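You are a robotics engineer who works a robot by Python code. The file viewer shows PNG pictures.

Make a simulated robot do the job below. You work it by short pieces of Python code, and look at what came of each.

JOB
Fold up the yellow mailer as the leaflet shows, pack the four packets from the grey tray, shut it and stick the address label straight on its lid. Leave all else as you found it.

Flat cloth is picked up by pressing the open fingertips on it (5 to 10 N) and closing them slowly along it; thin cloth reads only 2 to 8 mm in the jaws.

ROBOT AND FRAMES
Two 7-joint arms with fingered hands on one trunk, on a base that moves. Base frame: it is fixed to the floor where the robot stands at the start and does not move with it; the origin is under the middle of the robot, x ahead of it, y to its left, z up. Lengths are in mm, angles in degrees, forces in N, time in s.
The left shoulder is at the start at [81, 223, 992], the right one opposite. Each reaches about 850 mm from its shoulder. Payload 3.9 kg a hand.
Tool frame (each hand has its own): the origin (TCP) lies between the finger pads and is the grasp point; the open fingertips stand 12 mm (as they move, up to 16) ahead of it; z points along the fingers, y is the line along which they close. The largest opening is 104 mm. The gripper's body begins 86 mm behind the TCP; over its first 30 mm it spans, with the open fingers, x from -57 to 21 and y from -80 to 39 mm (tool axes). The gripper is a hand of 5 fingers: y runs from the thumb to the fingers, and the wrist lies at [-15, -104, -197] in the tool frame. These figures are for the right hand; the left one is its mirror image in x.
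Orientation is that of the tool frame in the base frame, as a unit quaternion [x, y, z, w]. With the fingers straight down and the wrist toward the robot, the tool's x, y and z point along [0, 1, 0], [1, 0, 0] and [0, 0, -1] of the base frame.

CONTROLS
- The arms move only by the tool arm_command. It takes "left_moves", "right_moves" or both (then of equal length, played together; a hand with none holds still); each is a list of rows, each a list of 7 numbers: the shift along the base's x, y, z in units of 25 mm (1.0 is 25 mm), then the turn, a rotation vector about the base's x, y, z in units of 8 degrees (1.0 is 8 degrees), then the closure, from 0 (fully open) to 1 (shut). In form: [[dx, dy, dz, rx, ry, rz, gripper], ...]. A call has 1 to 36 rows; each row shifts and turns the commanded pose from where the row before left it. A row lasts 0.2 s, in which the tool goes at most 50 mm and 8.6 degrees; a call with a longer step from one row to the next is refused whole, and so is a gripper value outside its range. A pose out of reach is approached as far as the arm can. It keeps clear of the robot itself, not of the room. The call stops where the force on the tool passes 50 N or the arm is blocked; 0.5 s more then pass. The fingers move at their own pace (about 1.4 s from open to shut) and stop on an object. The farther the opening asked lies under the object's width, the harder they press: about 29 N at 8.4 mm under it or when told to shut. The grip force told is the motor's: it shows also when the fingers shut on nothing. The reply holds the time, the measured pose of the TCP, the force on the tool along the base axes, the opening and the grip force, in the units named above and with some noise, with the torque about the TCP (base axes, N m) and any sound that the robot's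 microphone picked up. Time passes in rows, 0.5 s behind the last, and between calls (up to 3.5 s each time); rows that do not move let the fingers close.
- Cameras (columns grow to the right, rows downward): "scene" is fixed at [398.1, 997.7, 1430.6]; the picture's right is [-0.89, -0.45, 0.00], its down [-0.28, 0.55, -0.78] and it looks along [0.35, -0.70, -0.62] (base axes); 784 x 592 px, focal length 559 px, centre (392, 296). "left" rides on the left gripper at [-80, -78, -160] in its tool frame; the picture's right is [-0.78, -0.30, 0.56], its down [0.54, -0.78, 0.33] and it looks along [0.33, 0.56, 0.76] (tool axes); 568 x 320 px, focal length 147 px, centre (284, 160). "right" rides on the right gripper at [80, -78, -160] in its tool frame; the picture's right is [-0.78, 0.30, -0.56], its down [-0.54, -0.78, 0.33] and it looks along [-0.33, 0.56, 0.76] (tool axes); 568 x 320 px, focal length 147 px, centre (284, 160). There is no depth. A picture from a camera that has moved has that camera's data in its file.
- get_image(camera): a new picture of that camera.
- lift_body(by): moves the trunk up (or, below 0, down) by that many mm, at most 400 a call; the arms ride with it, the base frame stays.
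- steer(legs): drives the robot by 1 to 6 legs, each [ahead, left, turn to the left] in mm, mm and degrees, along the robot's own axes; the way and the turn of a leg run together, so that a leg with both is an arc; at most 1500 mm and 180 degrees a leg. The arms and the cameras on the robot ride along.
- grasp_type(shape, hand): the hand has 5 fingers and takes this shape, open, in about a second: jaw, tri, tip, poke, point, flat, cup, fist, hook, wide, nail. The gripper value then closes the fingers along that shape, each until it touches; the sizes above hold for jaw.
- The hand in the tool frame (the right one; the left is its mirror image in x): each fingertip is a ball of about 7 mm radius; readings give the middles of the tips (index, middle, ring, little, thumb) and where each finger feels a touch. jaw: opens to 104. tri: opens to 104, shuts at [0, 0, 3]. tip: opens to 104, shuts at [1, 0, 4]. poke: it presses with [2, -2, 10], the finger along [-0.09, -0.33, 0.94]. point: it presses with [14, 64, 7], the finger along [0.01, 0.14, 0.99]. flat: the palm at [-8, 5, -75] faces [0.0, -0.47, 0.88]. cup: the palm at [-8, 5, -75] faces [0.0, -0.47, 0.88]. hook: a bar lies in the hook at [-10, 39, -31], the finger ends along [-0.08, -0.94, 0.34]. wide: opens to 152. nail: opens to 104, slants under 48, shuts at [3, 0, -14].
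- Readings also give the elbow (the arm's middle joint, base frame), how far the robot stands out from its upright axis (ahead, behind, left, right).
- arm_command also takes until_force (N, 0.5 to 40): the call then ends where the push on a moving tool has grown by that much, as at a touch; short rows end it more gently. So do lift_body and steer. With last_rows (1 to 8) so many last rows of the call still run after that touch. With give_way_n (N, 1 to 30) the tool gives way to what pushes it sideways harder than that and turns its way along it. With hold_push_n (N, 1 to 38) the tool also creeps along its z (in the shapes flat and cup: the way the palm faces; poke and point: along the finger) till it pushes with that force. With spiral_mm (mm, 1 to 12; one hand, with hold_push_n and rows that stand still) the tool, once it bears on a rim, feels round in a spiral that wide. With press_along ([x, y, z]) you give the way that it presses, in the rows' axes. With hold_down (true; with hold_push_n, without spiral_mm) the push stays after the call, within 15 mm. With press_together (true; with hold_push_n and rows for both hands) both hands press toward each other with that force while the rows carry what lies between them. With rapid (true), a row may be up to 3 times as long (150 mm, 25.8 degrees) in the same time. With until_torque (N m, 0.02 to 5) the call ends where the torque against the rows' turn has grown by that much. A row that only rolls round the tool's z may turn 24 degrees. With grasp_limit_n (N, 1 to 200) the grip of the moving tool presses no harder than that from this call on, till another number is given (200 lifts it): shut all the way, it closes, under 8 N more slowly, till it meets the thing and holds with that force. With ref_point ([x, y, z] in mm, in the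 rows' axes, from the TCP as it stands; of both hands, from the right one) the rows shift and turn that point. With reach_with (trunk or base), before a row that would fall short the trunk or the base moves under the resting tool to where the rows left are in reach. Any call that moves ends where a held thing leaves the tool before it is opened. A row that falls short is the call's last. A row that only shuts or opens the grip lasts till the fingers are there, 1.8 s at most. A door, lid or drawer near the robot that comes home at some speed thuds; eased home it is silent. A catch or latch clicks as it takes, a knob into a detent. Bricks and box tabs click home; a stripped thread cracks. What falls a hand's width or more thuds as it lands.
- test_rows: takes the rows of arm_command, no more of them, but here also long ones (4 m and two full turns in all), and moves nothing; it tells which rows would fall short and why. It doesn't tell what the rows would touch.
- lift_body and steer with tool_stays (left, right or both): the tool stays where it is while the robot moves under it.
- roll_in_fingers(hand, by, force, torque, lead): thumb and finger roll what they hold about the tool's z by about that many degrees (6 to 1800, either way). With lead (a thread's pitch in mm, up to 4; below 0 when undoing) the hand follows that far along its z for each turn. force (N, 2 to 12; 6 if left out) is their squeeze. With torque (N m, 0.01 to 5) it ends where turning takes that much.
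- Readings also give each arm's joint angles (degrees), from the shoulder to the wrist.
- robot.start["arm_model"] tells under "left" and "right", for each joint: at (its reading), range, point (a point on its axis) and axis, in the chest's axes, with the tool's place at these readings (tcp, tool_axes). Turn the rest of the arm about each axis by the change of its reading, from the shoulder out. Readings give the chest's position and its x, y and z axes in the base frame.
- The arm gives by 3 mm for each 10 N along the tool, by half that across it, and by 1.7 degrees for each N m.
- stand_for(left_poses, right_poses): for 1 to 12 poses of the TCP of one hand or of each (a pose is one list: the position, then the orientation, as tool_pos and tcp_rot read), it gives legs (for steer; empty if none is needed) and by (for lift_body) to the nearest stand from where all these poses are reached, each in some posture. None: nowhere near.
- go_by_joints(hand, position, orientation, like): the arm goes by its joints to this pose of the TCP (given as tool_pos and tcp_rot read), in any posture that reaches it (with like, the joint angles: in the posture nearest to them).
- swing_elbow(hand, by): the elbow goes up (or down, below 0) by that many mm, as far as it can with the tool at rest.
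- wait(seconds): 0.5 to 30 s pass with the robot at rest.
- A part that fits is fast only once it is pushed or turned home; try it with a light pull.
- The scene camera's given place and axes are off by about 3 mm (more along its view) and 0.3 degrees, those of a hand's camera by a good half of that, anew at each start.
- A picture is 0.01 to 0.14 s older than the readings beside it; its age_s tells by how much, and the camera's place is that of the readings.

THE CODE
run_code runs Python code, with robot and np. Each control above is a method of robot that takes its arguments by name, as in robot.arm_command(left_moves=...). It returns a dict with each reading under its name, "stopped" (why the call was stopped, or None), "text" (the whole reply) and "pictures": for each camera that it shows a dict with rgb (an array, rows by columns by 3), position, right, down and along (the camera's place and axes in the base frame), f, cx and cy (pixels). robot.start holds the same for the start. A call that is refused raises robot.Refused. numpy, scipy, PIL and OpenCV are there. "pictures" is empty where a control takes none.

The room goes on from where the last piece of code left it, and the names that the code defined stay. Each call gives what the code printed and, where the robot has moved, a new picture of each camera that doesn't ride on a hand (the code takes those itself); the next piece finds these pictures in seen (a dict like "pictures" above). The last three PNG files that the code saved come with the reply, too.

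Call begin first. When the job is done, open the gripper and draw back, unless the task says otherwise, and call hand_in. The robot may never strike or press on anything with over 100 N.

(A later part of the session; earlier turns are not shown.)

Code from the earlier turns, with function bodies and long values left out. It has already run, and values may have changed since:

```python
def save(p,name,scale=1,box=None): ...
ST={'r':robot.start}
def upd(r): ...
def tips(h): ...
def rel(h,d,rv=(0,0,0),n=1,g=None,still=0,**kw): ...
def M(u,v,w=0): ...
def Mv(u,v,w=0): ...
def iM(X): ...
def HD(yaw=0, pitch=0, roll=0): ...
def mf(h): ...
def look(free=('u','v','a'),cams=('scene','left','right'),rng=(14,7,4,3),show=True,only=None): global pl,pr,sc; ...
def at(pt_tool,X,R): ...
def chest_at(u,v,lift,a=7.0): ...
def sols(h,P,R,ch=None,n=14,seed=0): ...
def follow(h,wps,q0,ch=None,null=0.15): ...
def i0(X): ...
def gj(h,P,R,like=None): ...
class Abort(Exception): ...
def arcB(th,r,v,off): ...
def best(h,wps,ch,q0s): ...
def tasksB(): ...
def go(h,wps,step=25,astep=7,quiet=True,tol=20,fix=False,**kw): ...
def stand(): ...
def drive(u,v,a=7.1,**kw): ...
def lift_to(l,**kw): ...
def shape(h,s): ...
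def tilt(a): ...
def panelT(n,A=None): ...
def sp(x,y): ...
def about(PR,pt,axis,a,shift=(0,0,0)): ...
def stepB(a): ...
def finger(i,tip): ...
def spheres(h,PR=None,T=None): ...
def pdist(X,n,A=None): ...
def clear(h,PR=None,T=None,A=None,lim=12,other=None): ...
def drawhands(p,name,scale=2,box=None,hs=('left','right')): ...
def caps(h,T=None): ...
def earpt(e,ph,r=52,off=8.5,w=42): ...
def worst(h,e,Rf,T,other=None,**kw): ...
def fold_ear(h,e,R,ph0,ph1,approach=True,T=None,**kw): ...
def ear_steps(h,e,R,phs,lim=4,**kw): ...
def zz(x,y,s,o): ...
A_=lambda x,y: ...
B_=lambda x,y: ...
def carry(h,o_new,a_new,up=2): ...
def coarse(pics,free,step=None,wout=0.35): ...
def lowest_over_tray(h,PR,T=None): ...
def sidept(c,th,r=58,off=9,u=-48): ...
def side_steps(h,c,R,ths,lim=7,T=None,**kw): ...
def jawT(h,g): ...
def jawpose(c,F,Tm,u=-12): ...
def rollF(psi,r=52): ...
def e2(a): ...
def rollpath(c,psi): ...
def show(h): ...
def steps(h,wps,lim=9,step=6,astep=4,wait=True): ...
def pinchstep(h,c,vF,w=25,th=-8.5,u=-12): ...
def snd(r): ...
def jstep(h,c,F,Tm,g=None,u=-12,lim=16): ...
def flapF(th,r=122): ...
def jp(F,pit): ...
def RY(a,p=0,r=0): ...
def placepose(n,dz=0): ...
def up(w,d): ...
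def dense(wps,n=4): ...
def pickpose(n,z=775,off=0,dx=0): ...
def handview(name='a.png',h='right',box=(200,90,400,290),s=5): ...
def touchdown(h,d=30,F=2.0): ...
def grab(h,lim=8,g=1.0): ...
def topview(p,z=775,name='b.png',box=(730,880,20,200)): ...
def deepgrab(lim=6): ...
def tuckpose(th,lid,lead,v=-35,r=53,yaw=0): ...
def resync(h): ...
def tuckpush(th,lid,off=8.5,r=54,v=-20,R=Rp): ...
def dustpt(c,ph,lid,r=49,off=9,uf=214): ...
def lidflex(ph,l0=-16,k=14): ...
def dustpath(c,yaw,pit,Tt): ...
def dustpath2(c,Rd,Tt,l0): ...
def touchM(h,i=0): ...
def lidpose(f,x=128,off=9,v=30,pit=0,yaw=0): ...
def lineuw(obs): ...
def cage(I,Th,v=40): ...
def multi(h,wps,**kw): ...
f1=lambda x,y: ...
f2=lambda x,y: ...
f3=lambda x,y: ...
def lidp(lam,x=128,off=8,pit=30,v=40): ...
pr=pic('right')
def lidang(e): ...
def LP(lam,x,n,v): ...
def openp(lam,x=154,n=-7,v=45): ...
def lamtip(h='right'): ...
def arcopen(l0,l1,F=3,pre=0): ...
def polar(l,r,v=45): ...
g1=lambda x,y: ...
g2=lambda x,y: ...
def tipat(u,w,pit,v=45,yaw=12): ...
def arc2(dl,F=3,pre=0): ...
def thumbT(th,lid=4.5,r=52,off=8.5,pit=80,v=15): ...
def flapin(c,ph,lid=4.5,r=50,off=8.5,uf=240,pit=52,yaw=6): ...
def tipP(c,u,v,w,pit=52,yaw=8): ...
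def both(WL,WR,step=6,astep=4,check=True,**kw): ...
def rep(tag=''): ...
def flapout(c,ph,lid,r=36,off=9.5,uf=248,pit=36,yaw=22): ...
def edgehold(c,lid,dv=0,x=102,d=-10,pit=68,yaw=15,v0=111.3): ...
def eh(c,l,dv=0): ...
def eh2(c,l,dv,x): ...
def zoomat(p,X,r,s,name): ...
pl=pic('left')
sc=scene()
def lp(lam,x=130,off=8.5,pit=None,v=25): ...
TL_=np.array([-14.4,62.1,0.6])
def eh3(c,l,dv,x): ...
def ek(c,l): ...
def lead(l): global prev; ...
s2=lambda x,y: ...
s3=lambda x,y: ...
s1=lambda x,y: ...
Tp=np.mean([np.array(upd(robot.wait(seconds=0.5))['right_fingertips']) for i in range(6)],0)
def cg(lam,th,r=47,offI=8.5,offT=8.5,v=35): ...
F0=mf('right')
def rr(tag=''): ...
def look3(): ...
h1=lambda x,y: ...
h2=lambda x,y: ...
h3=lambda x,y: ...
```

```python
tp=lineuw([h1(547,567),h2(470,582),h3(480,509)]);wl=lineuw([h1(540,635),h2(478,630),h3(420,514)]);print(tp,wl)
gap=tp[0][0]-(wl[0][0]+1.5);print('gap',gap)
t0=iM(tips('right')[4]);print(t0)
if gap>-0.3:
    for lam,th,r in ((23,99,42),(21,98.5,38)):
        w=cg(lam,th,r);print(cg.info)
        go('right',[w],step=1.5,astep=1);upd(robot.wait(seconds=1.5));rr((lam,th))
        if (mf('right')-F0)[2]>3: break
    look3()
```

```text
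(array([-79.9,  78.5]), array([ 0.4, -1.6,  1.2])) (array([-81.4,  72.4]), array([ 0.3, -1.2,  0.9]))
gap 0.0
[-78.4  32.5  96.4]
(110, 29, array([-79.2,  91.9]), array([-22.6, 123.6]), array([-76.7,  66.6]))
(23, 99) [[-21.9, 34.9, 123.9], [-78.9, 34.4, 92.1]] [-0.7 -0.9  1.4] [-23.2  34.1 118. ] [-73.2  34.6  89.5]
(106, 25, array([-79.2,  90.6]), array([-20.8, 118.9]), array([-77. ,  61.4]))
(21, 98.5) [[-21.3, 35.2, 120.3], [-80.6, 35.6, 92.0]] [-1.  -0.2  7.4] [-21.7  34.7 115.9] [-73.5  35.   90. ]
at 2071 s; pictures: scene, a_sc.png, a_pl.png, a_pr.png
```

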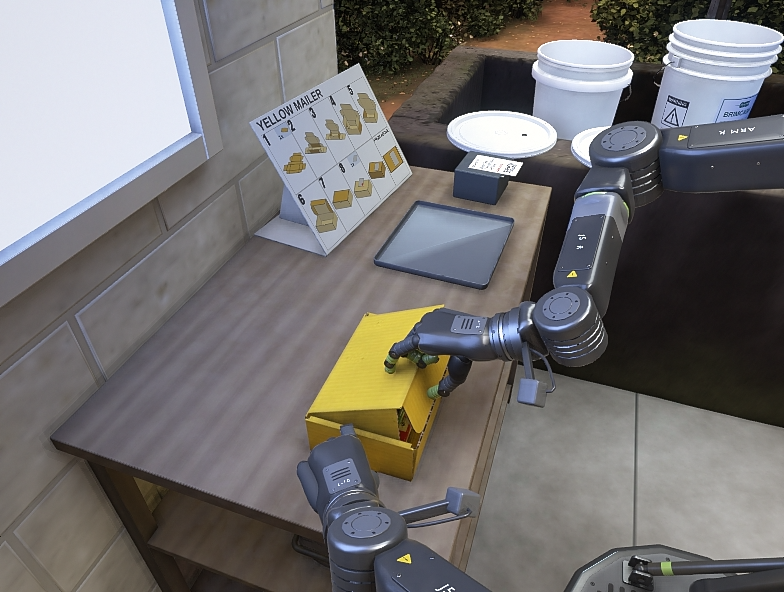

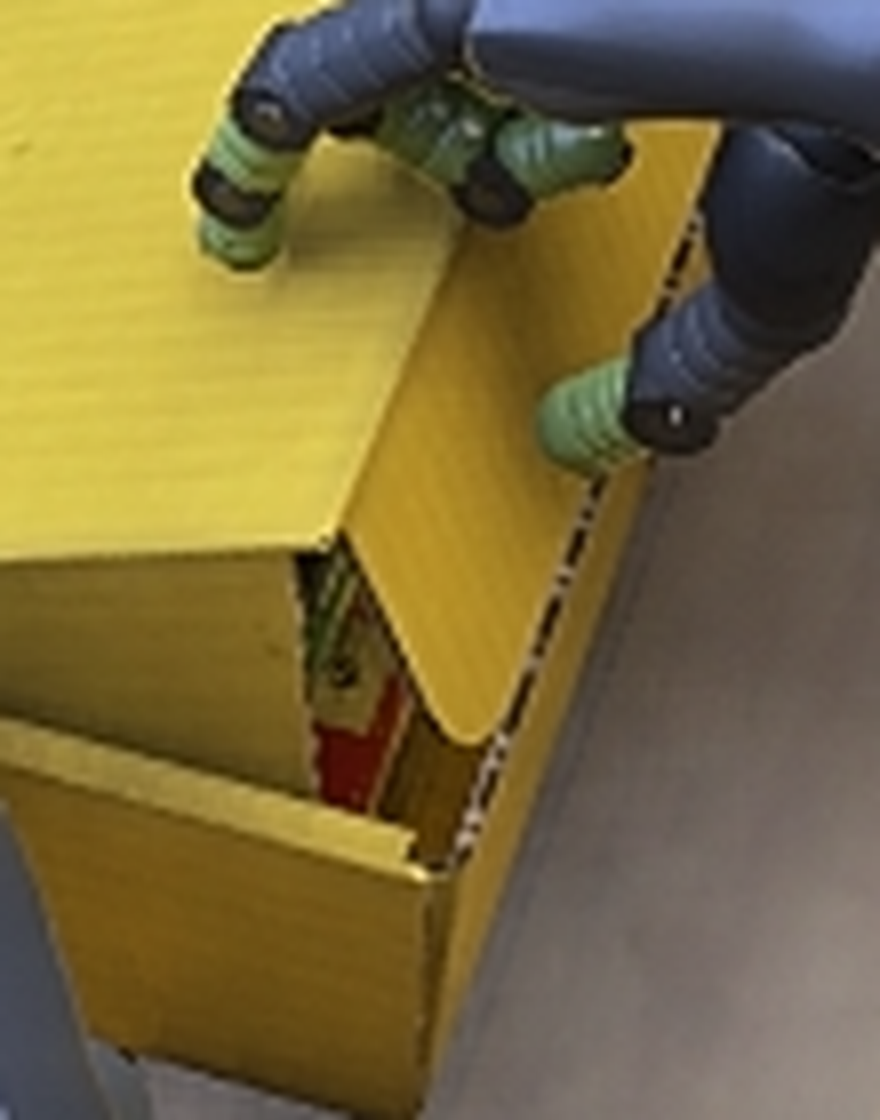

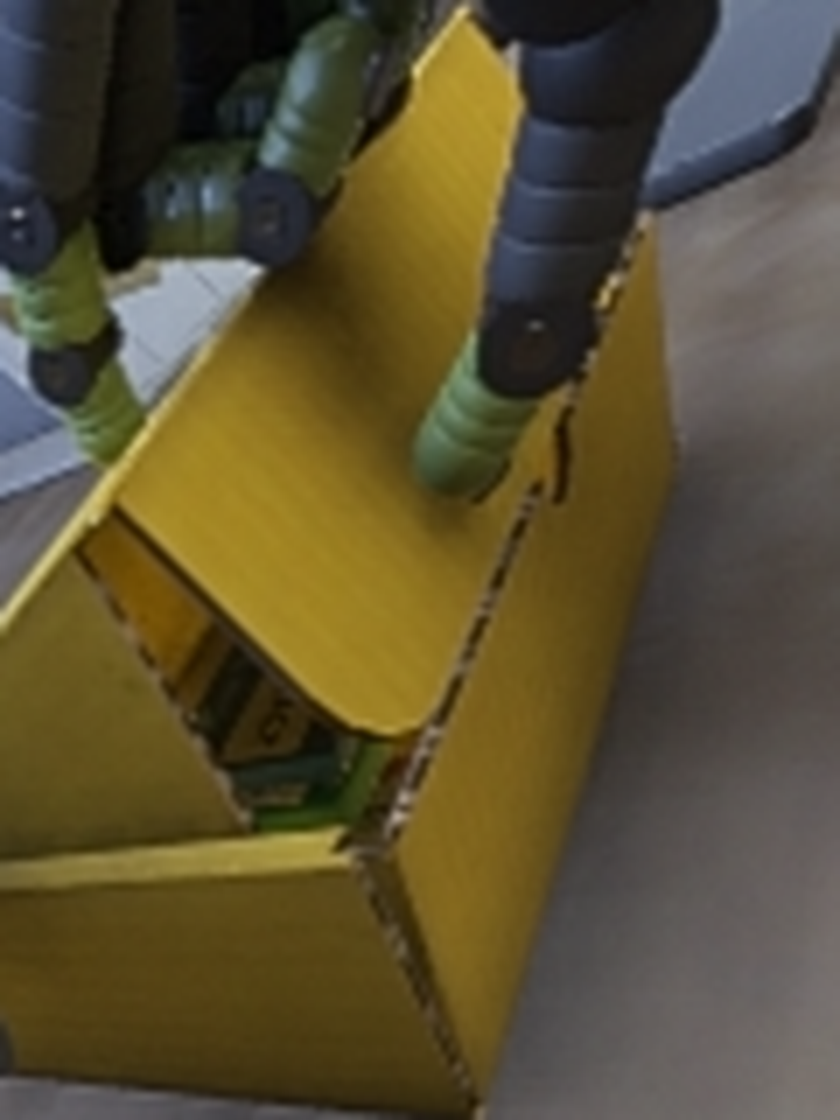

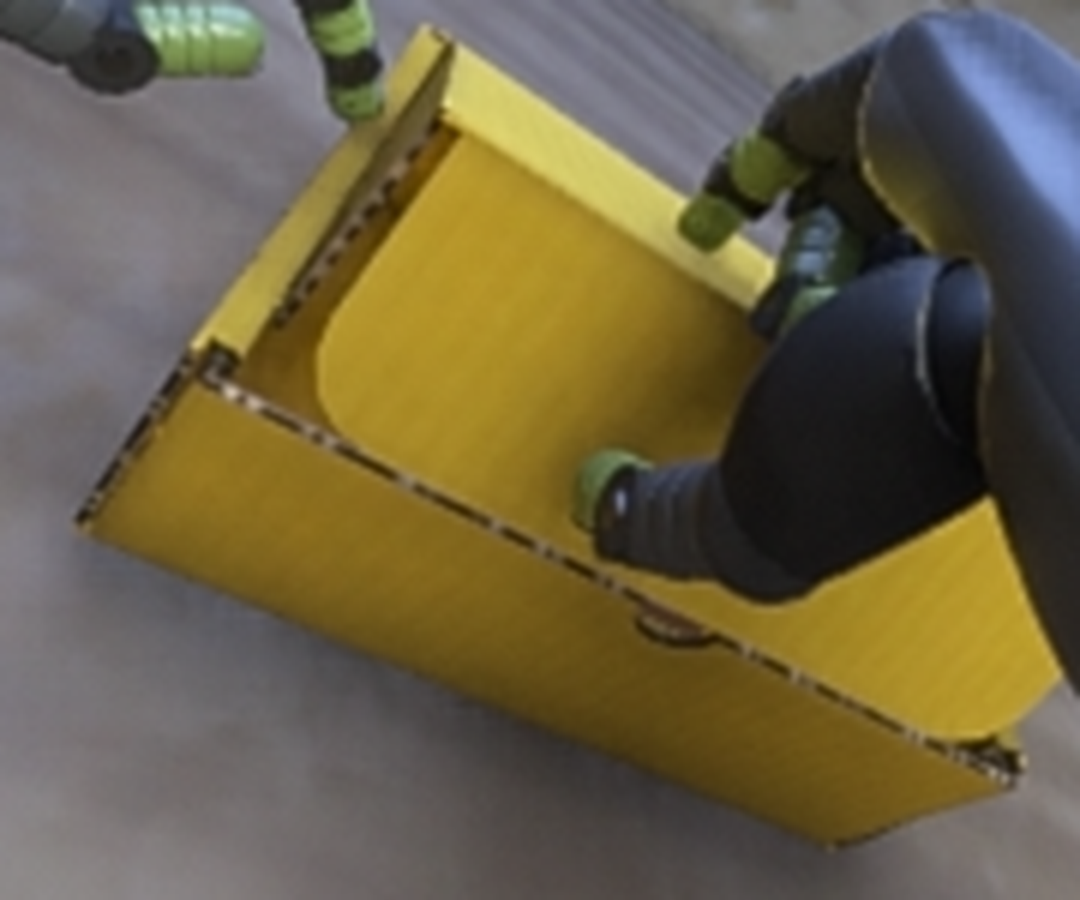

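```python
for lam,th,r in ((23,101,40),(21,101,37)):
    w=cg(lam,th,r);print(cg.info)
    go('right',[w],step=1.5,astep=1);upd(robot.wait(seconds=1.5));rr((lam,th))
    if (mf('right')-F0)[2]>3.5: break
look3()
```

```text
(106, 26, array([-77.4,  93.3]), array([-19.3, 122.3]), array([-74.5,  66.1]))
(23, 101) [[-18.1, 35.9, 120.5], [-77.2, 35.2, 93.3]] [-2.6 -0.6  5.9] [-19.7  35.1 116.4] [-72.3  35.6  91.5]
at 2074 s; pictures: scene, a_sc.png, a_pl.png, a_pr.png
```

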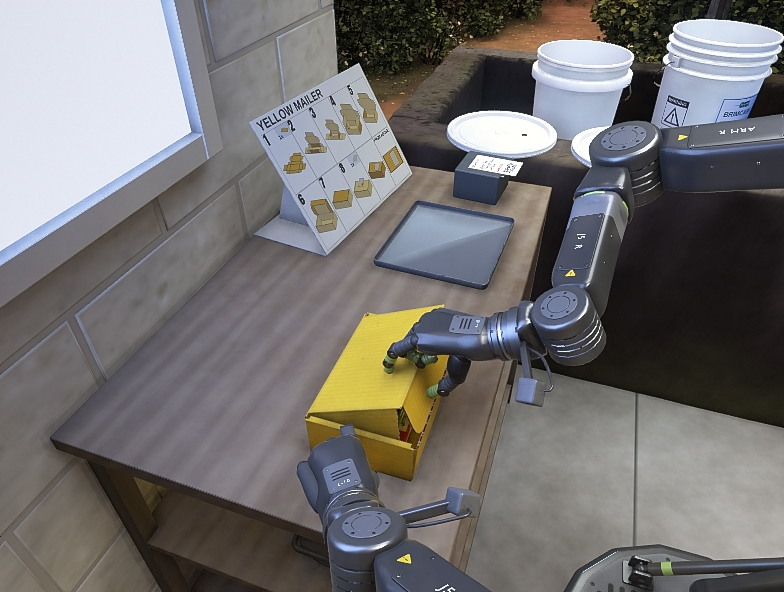

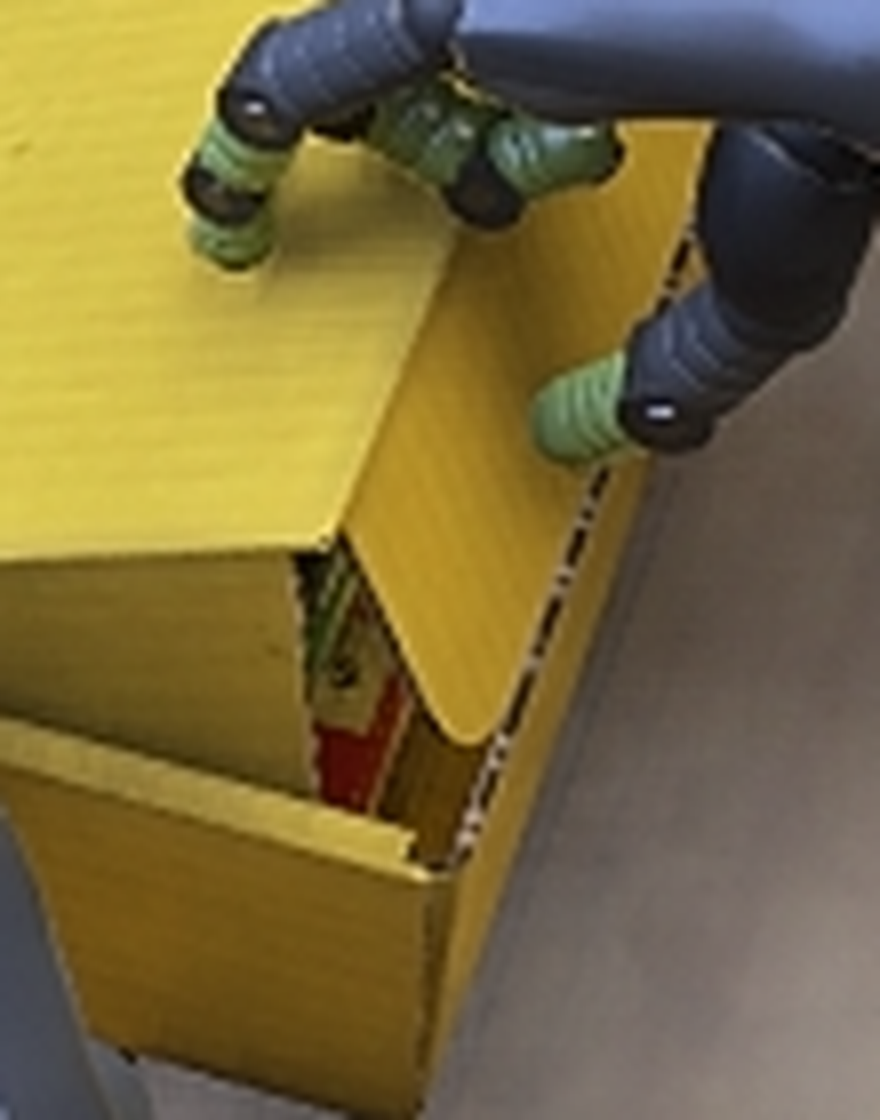

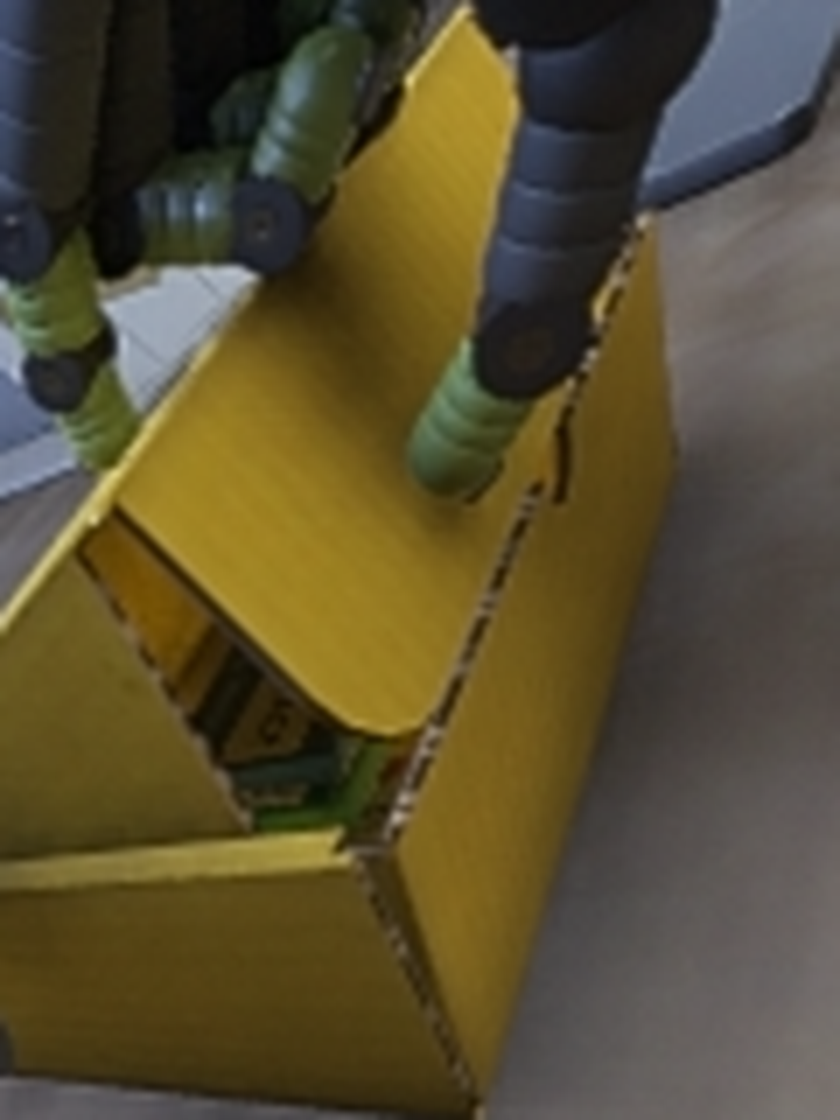

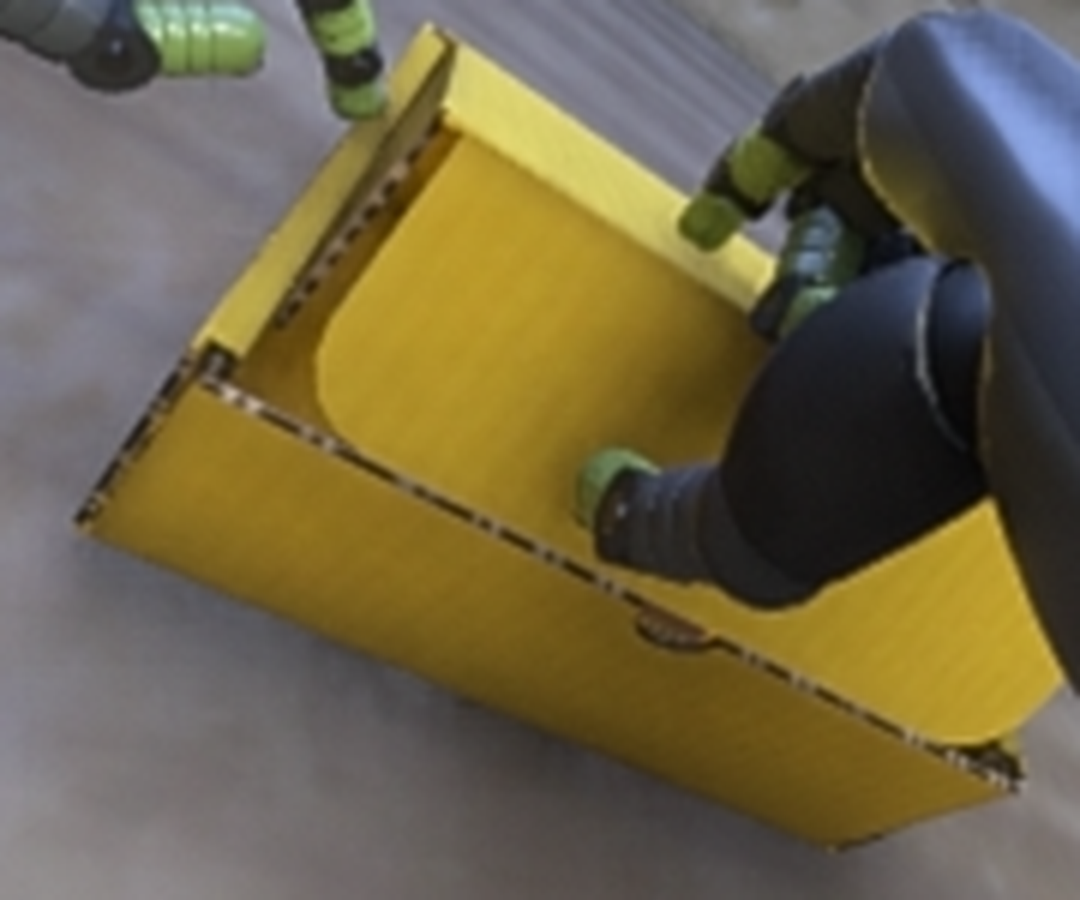

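```python
for lam,th,r in ((25.3,100.6,43),(23,100.6,40),(21,100.3,37)):
    w=cg(lam,th,r);print(cg.info)
    go('right',[w],step=1.5,astep=1);upd(robot.wait(seconds=1.5));rr((lam,th))
    if (mf('right')-F0)[2]>3.5: break
look3()
```

```text
(110, 28, array([-77.5,  96.6]), array([-20.4, 127.5]), array([-75.1,  72.2]))
(25.3, 100.6) [[-19.3, 35.5, 123.7], [-77.3, 36.3, 94.3]] [-0.5 -0.   0.9] None [-70.   35.9  92.6]
(106, 26, array([-77.7,  93.4]), array([-19.6, 122.4]), array([-74.9,  66.2]))
(23, 100.6) [[-19.7, 34.2, 122.1], [-79.1, 34.8, 93.5]] [-0.4  0.9  2.1] [-23.2  34.6 117. ] [-72.6  34.7  91.8]
(104, 24, array([-77.9,  91.1]), array([-18.9, 118.2]), array([-75.,  61.]))
(21, 100.3) [[-17.8, 35.6, 119.9], [-76.5, 35.5, 93.6]] [-1.3  0.2  6.8] [-18.2  34.8 114.9] [-71.3  36.3  90.3]
at 2082 s; pictures: scene, a_sc.png, a_pl.png, a_pr.png
```

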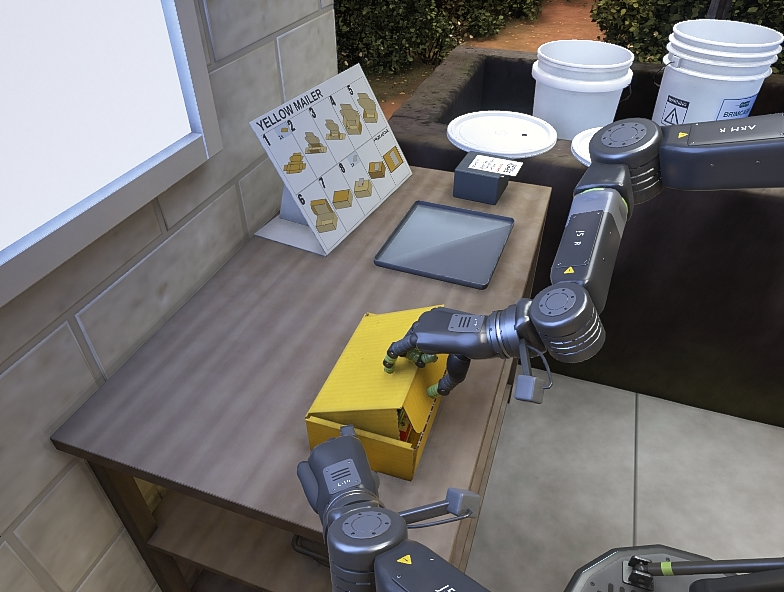

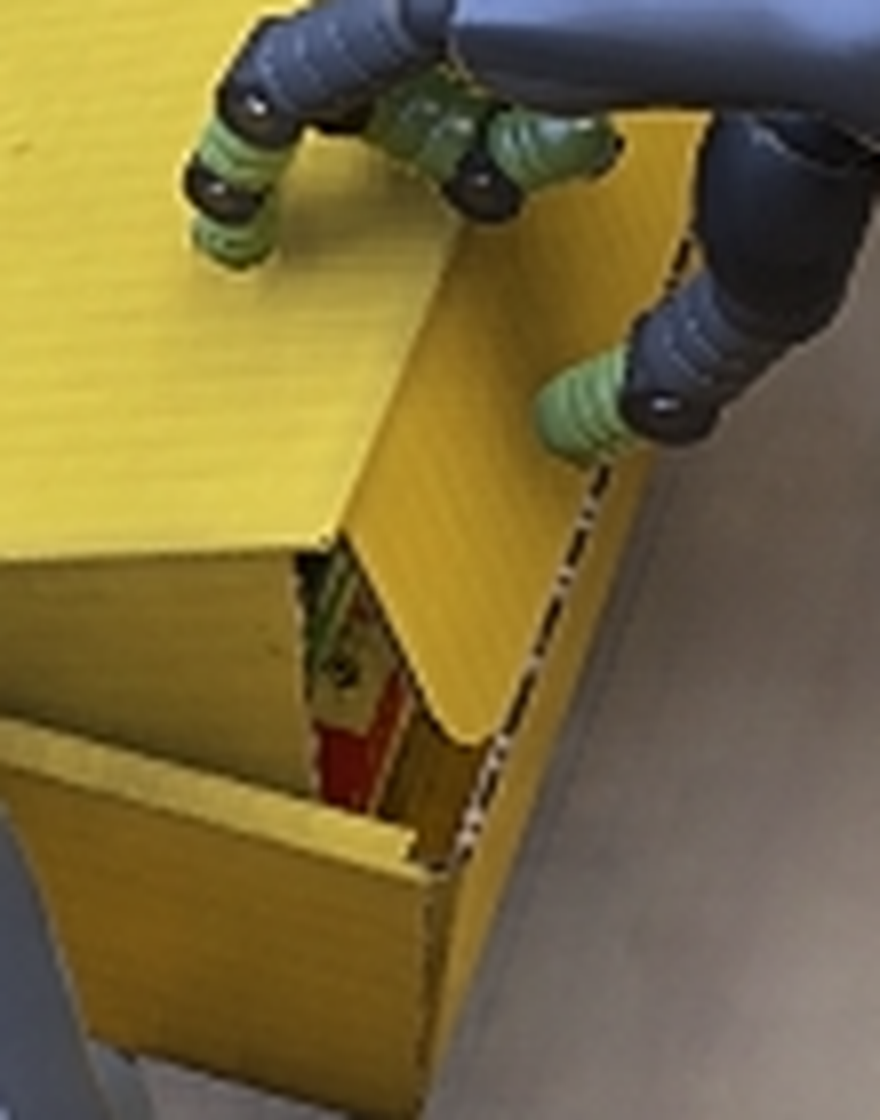

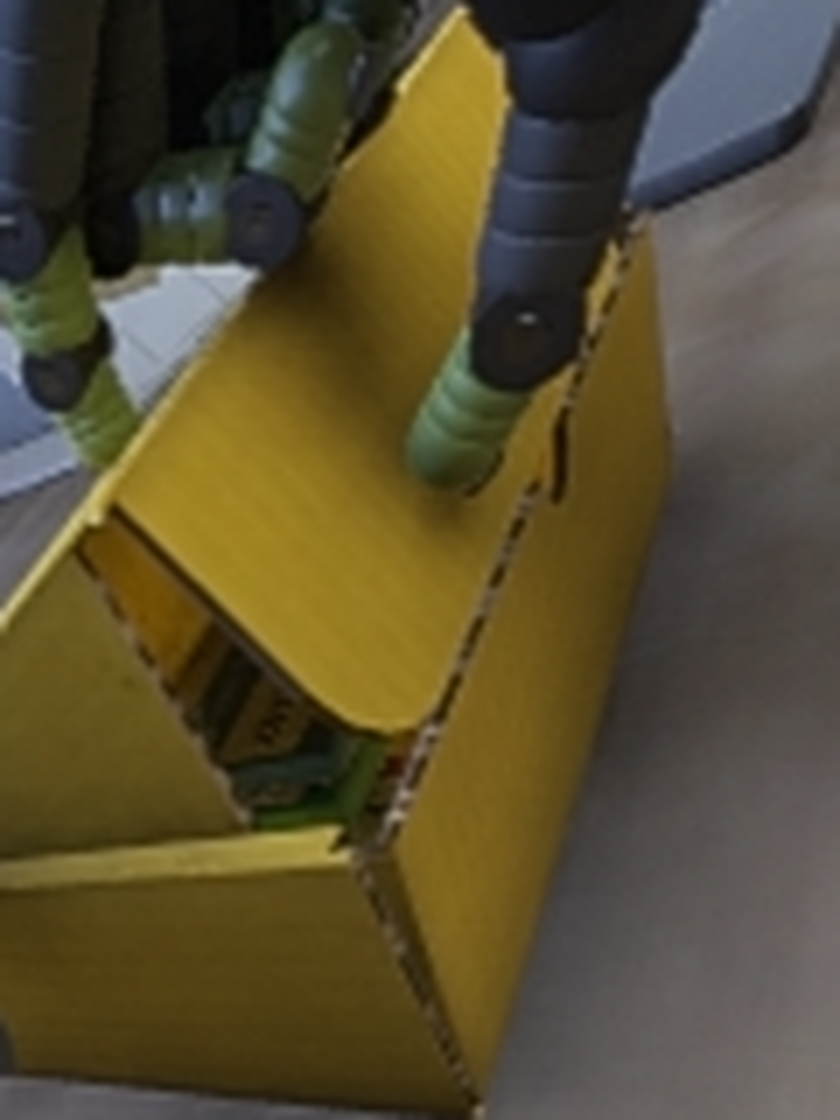

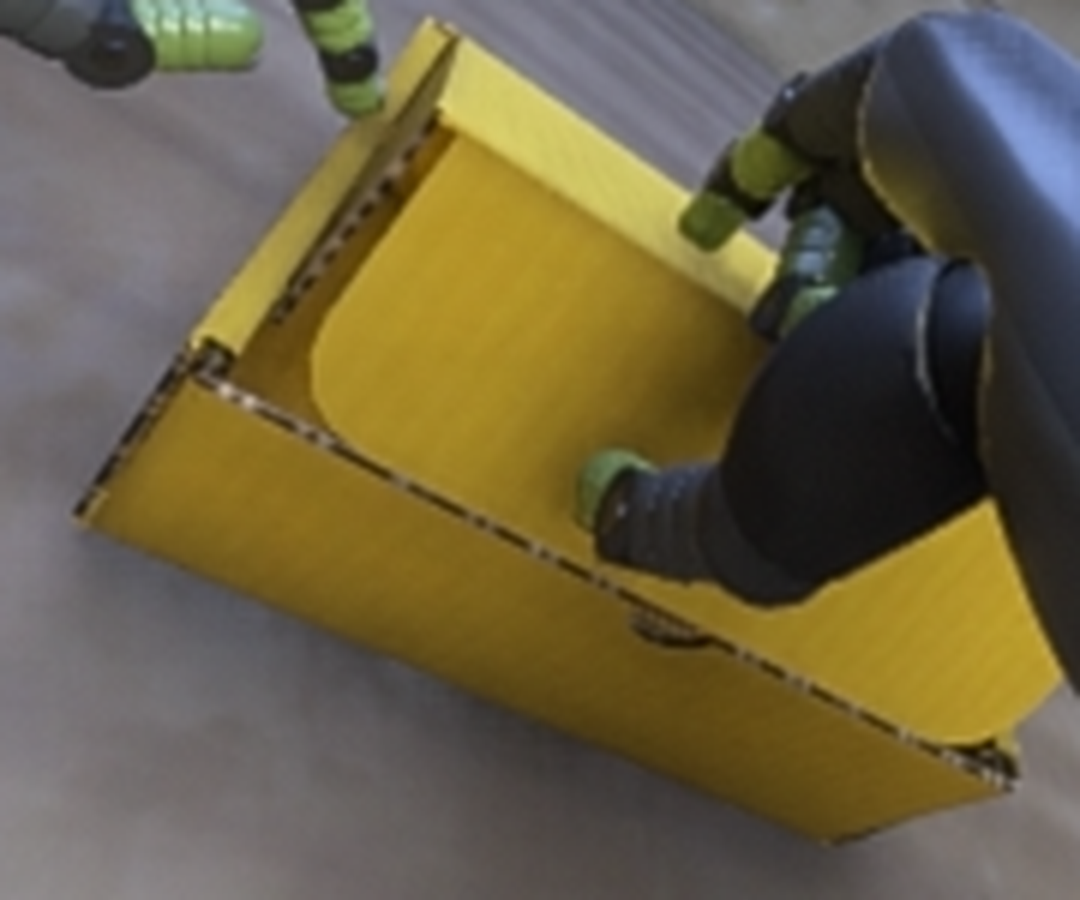

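```python
for lam,th,r in ((26,101,43),(26,103.5,43),(23,103.5,40),(20.5,103,36)):
    w=cg(lam,th,r);print(cg.info)
    go('right',[w],step=1.5,astep=1);upd(robot.wait(seconds=1.5));rr((lam,th))
    if (mf('right')-F0)[2]>3.5: break
look3()
```

```text
(109, 27, array([-76.9,  98.3]), array([-19.5, 128.5]), array([-74.7,  73.9]))
(26, 101) [[-21.3, 36.1, 123.4], [-80.5, 36.2, 94.3]] [-0.3  0.2  0.8] None [-73.7  36.1  91.8]
(107, 27, array([-75.2,  97.5]), array([-17.7, 127.7]), array([-71.9,  73.2]))
(26, 103.5) [[-17.2, 35.3, 127.8], [-76.0, 35.0, 98.8]] [-1.5  0.3  0.6] None [-70.   34.4  96.6]
(104, 26, array([-75.8,  92.6]), array([-17.7, 121.6]), array([-71.7,  65.5]))
(23, 103.5) [[-13.3, 35.4, 121.4], [-74.2, 35.3, 91.7]] [-1.2  0.5  0.6] None [-67.3  35.7  91.7]
(101, 24, array([-76.3,  90.1]), array([-17. , 116.5]), array([-71.8,  59.2]))
(20.5, 103) [[-17.5, 35.5, 114.6], [-77.2, 34.6, 90.0]] [-0.2 -0.7  1.6] [-19.3  35.  110.2] [-72.1  36.   87.8]
at 2094 s; pictures: scene, a_sc.png, a_pl.png, a_pr.png
```

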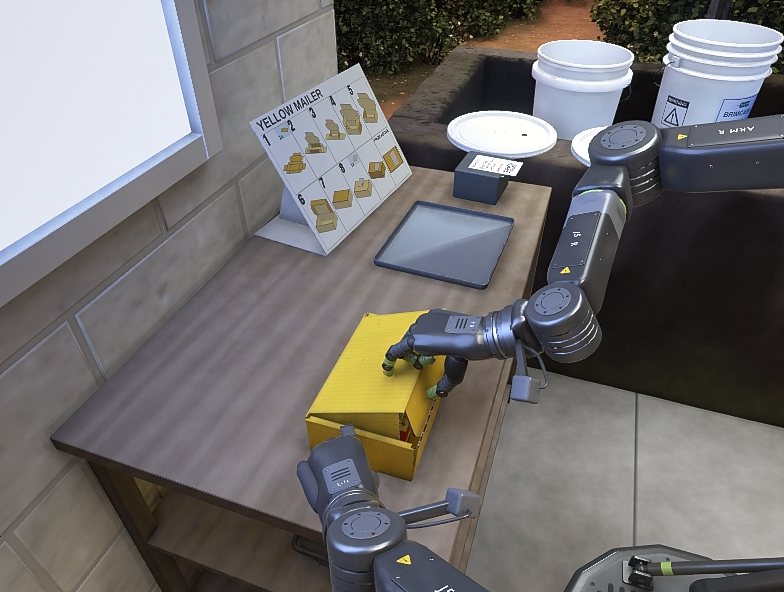

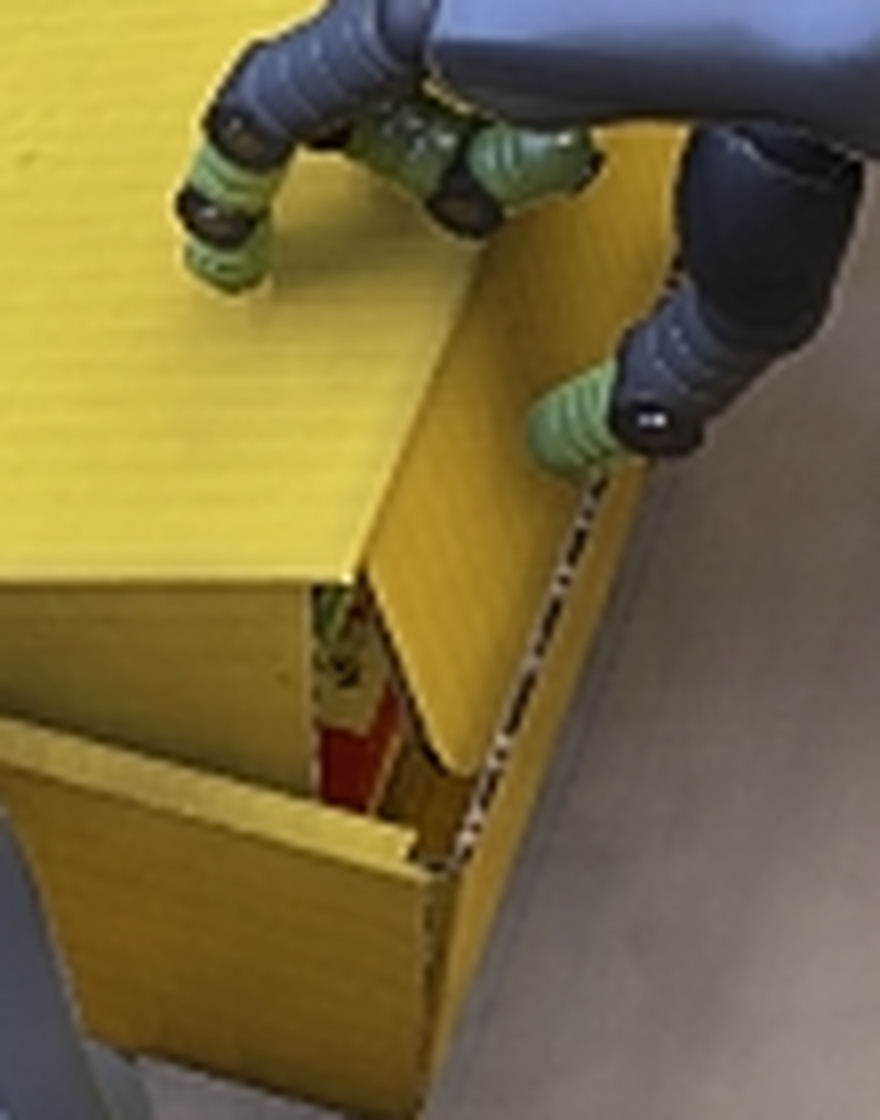

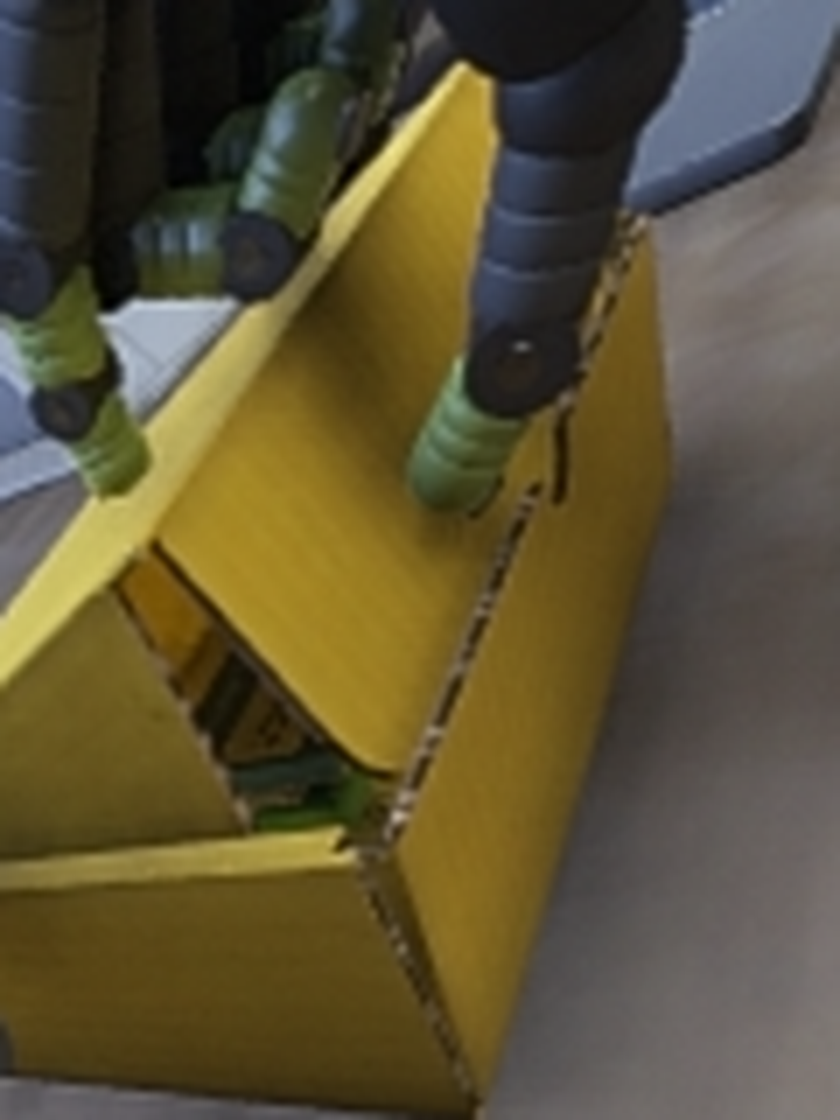

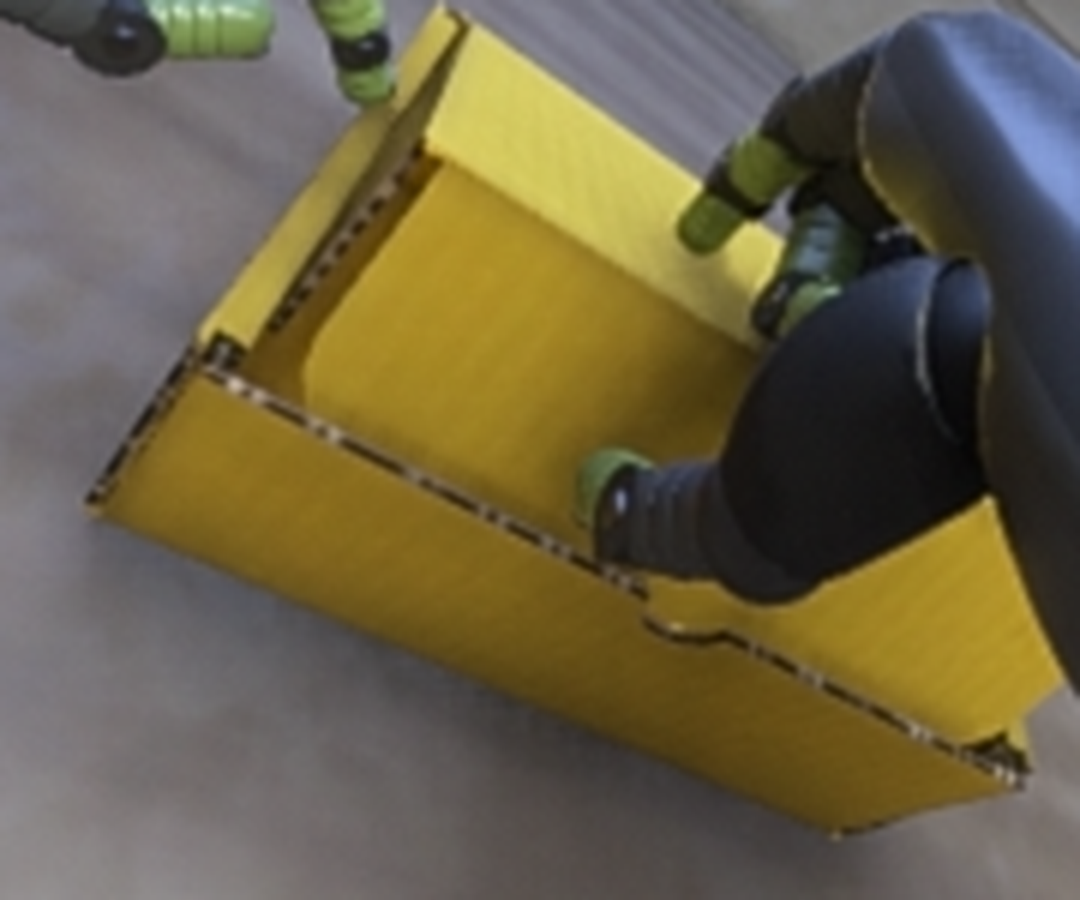

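```python
TI=Tp[0].copy()
def lq(lam,x=122,pit=10,v=30,off=8): return at(TI,LP(lam,x,off,v),HD(0,pit))
go('right',[lq(19,110,17,35),lq(16,120,10,33)],step=3,astep=2);upd(robot.wait(seconds=1.5));rr(16)
for lam in (12,8):
    go('right',[lq(lam)],step=2);upd(robot.wait(seconds=2));rr(lam)
r=rel('left',Mv(-2,2,10),n=5);print(r['stopped']);r=rel('left',Mv(-8,20,25),n=4);print(r['stopped'])
go('left',[at(TL_,M(-20,175,135),HD(-60,30))],step=12)
for lam in (4,1,-2,-4,-6):
    go('right',[lq(lam)],step=2);upd(robot.wait(seconds=2));rr(lam);print(snd(ST['r']))
    if (mf('right')-F0)[2]>3.5: break
look(None,show=False)
save(sc,'a_sc.png',5,(280,280,500,490));save(pl,'a_pl.png',4,(220,20,460,240));save(pr,'a_pr.png',5,(170,110,370,280))
```

```text
16 [[-38.1, 33.3, 112.3], [-102.3, 33.1, 101.6]] [0.6 0.6 1.7] [-40.7  33.2 106.1] None
12 [[-42.0, 28.4, 107.3], [-105.6, 27.5, 96.8]] [1.  0.3 1.6] [-39.2  29.6 101. ] None
8 [[-43.6, 29.4, 95.0], [-107.4, 29.7, 85.3]] [-0.1 -0.1  1. ] [-39.2  32.4  88.3] None
None
None
4 [[-47.6, 31.8, 89.9], [-111.6, 31.0, 80.3]] [0.4 0.2 1.2] [-43.9  35.2  83.2] None
[]
1 [[-46.1, 27.6, 80.8], [-110.1, 27.0, 70.8]] [0.1 0.4 0.5] None None
[]
-2 [[-47.7, 31.6, 75.6], [-111.6, 31.2, 65.2]] [-0.2 -0.   1. ] [-43.3  34.7  68.1] None
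[]
-4 [[-46.7, 32.2, 74.1], [-110.8, 30.8, 64.0]] [-1.8  0.8  6.5] [-43.4  34.8  67.5] None
[]
at 2122 s; pictures: scene, a_sc.png, a_pl.png, a_pr.png
```

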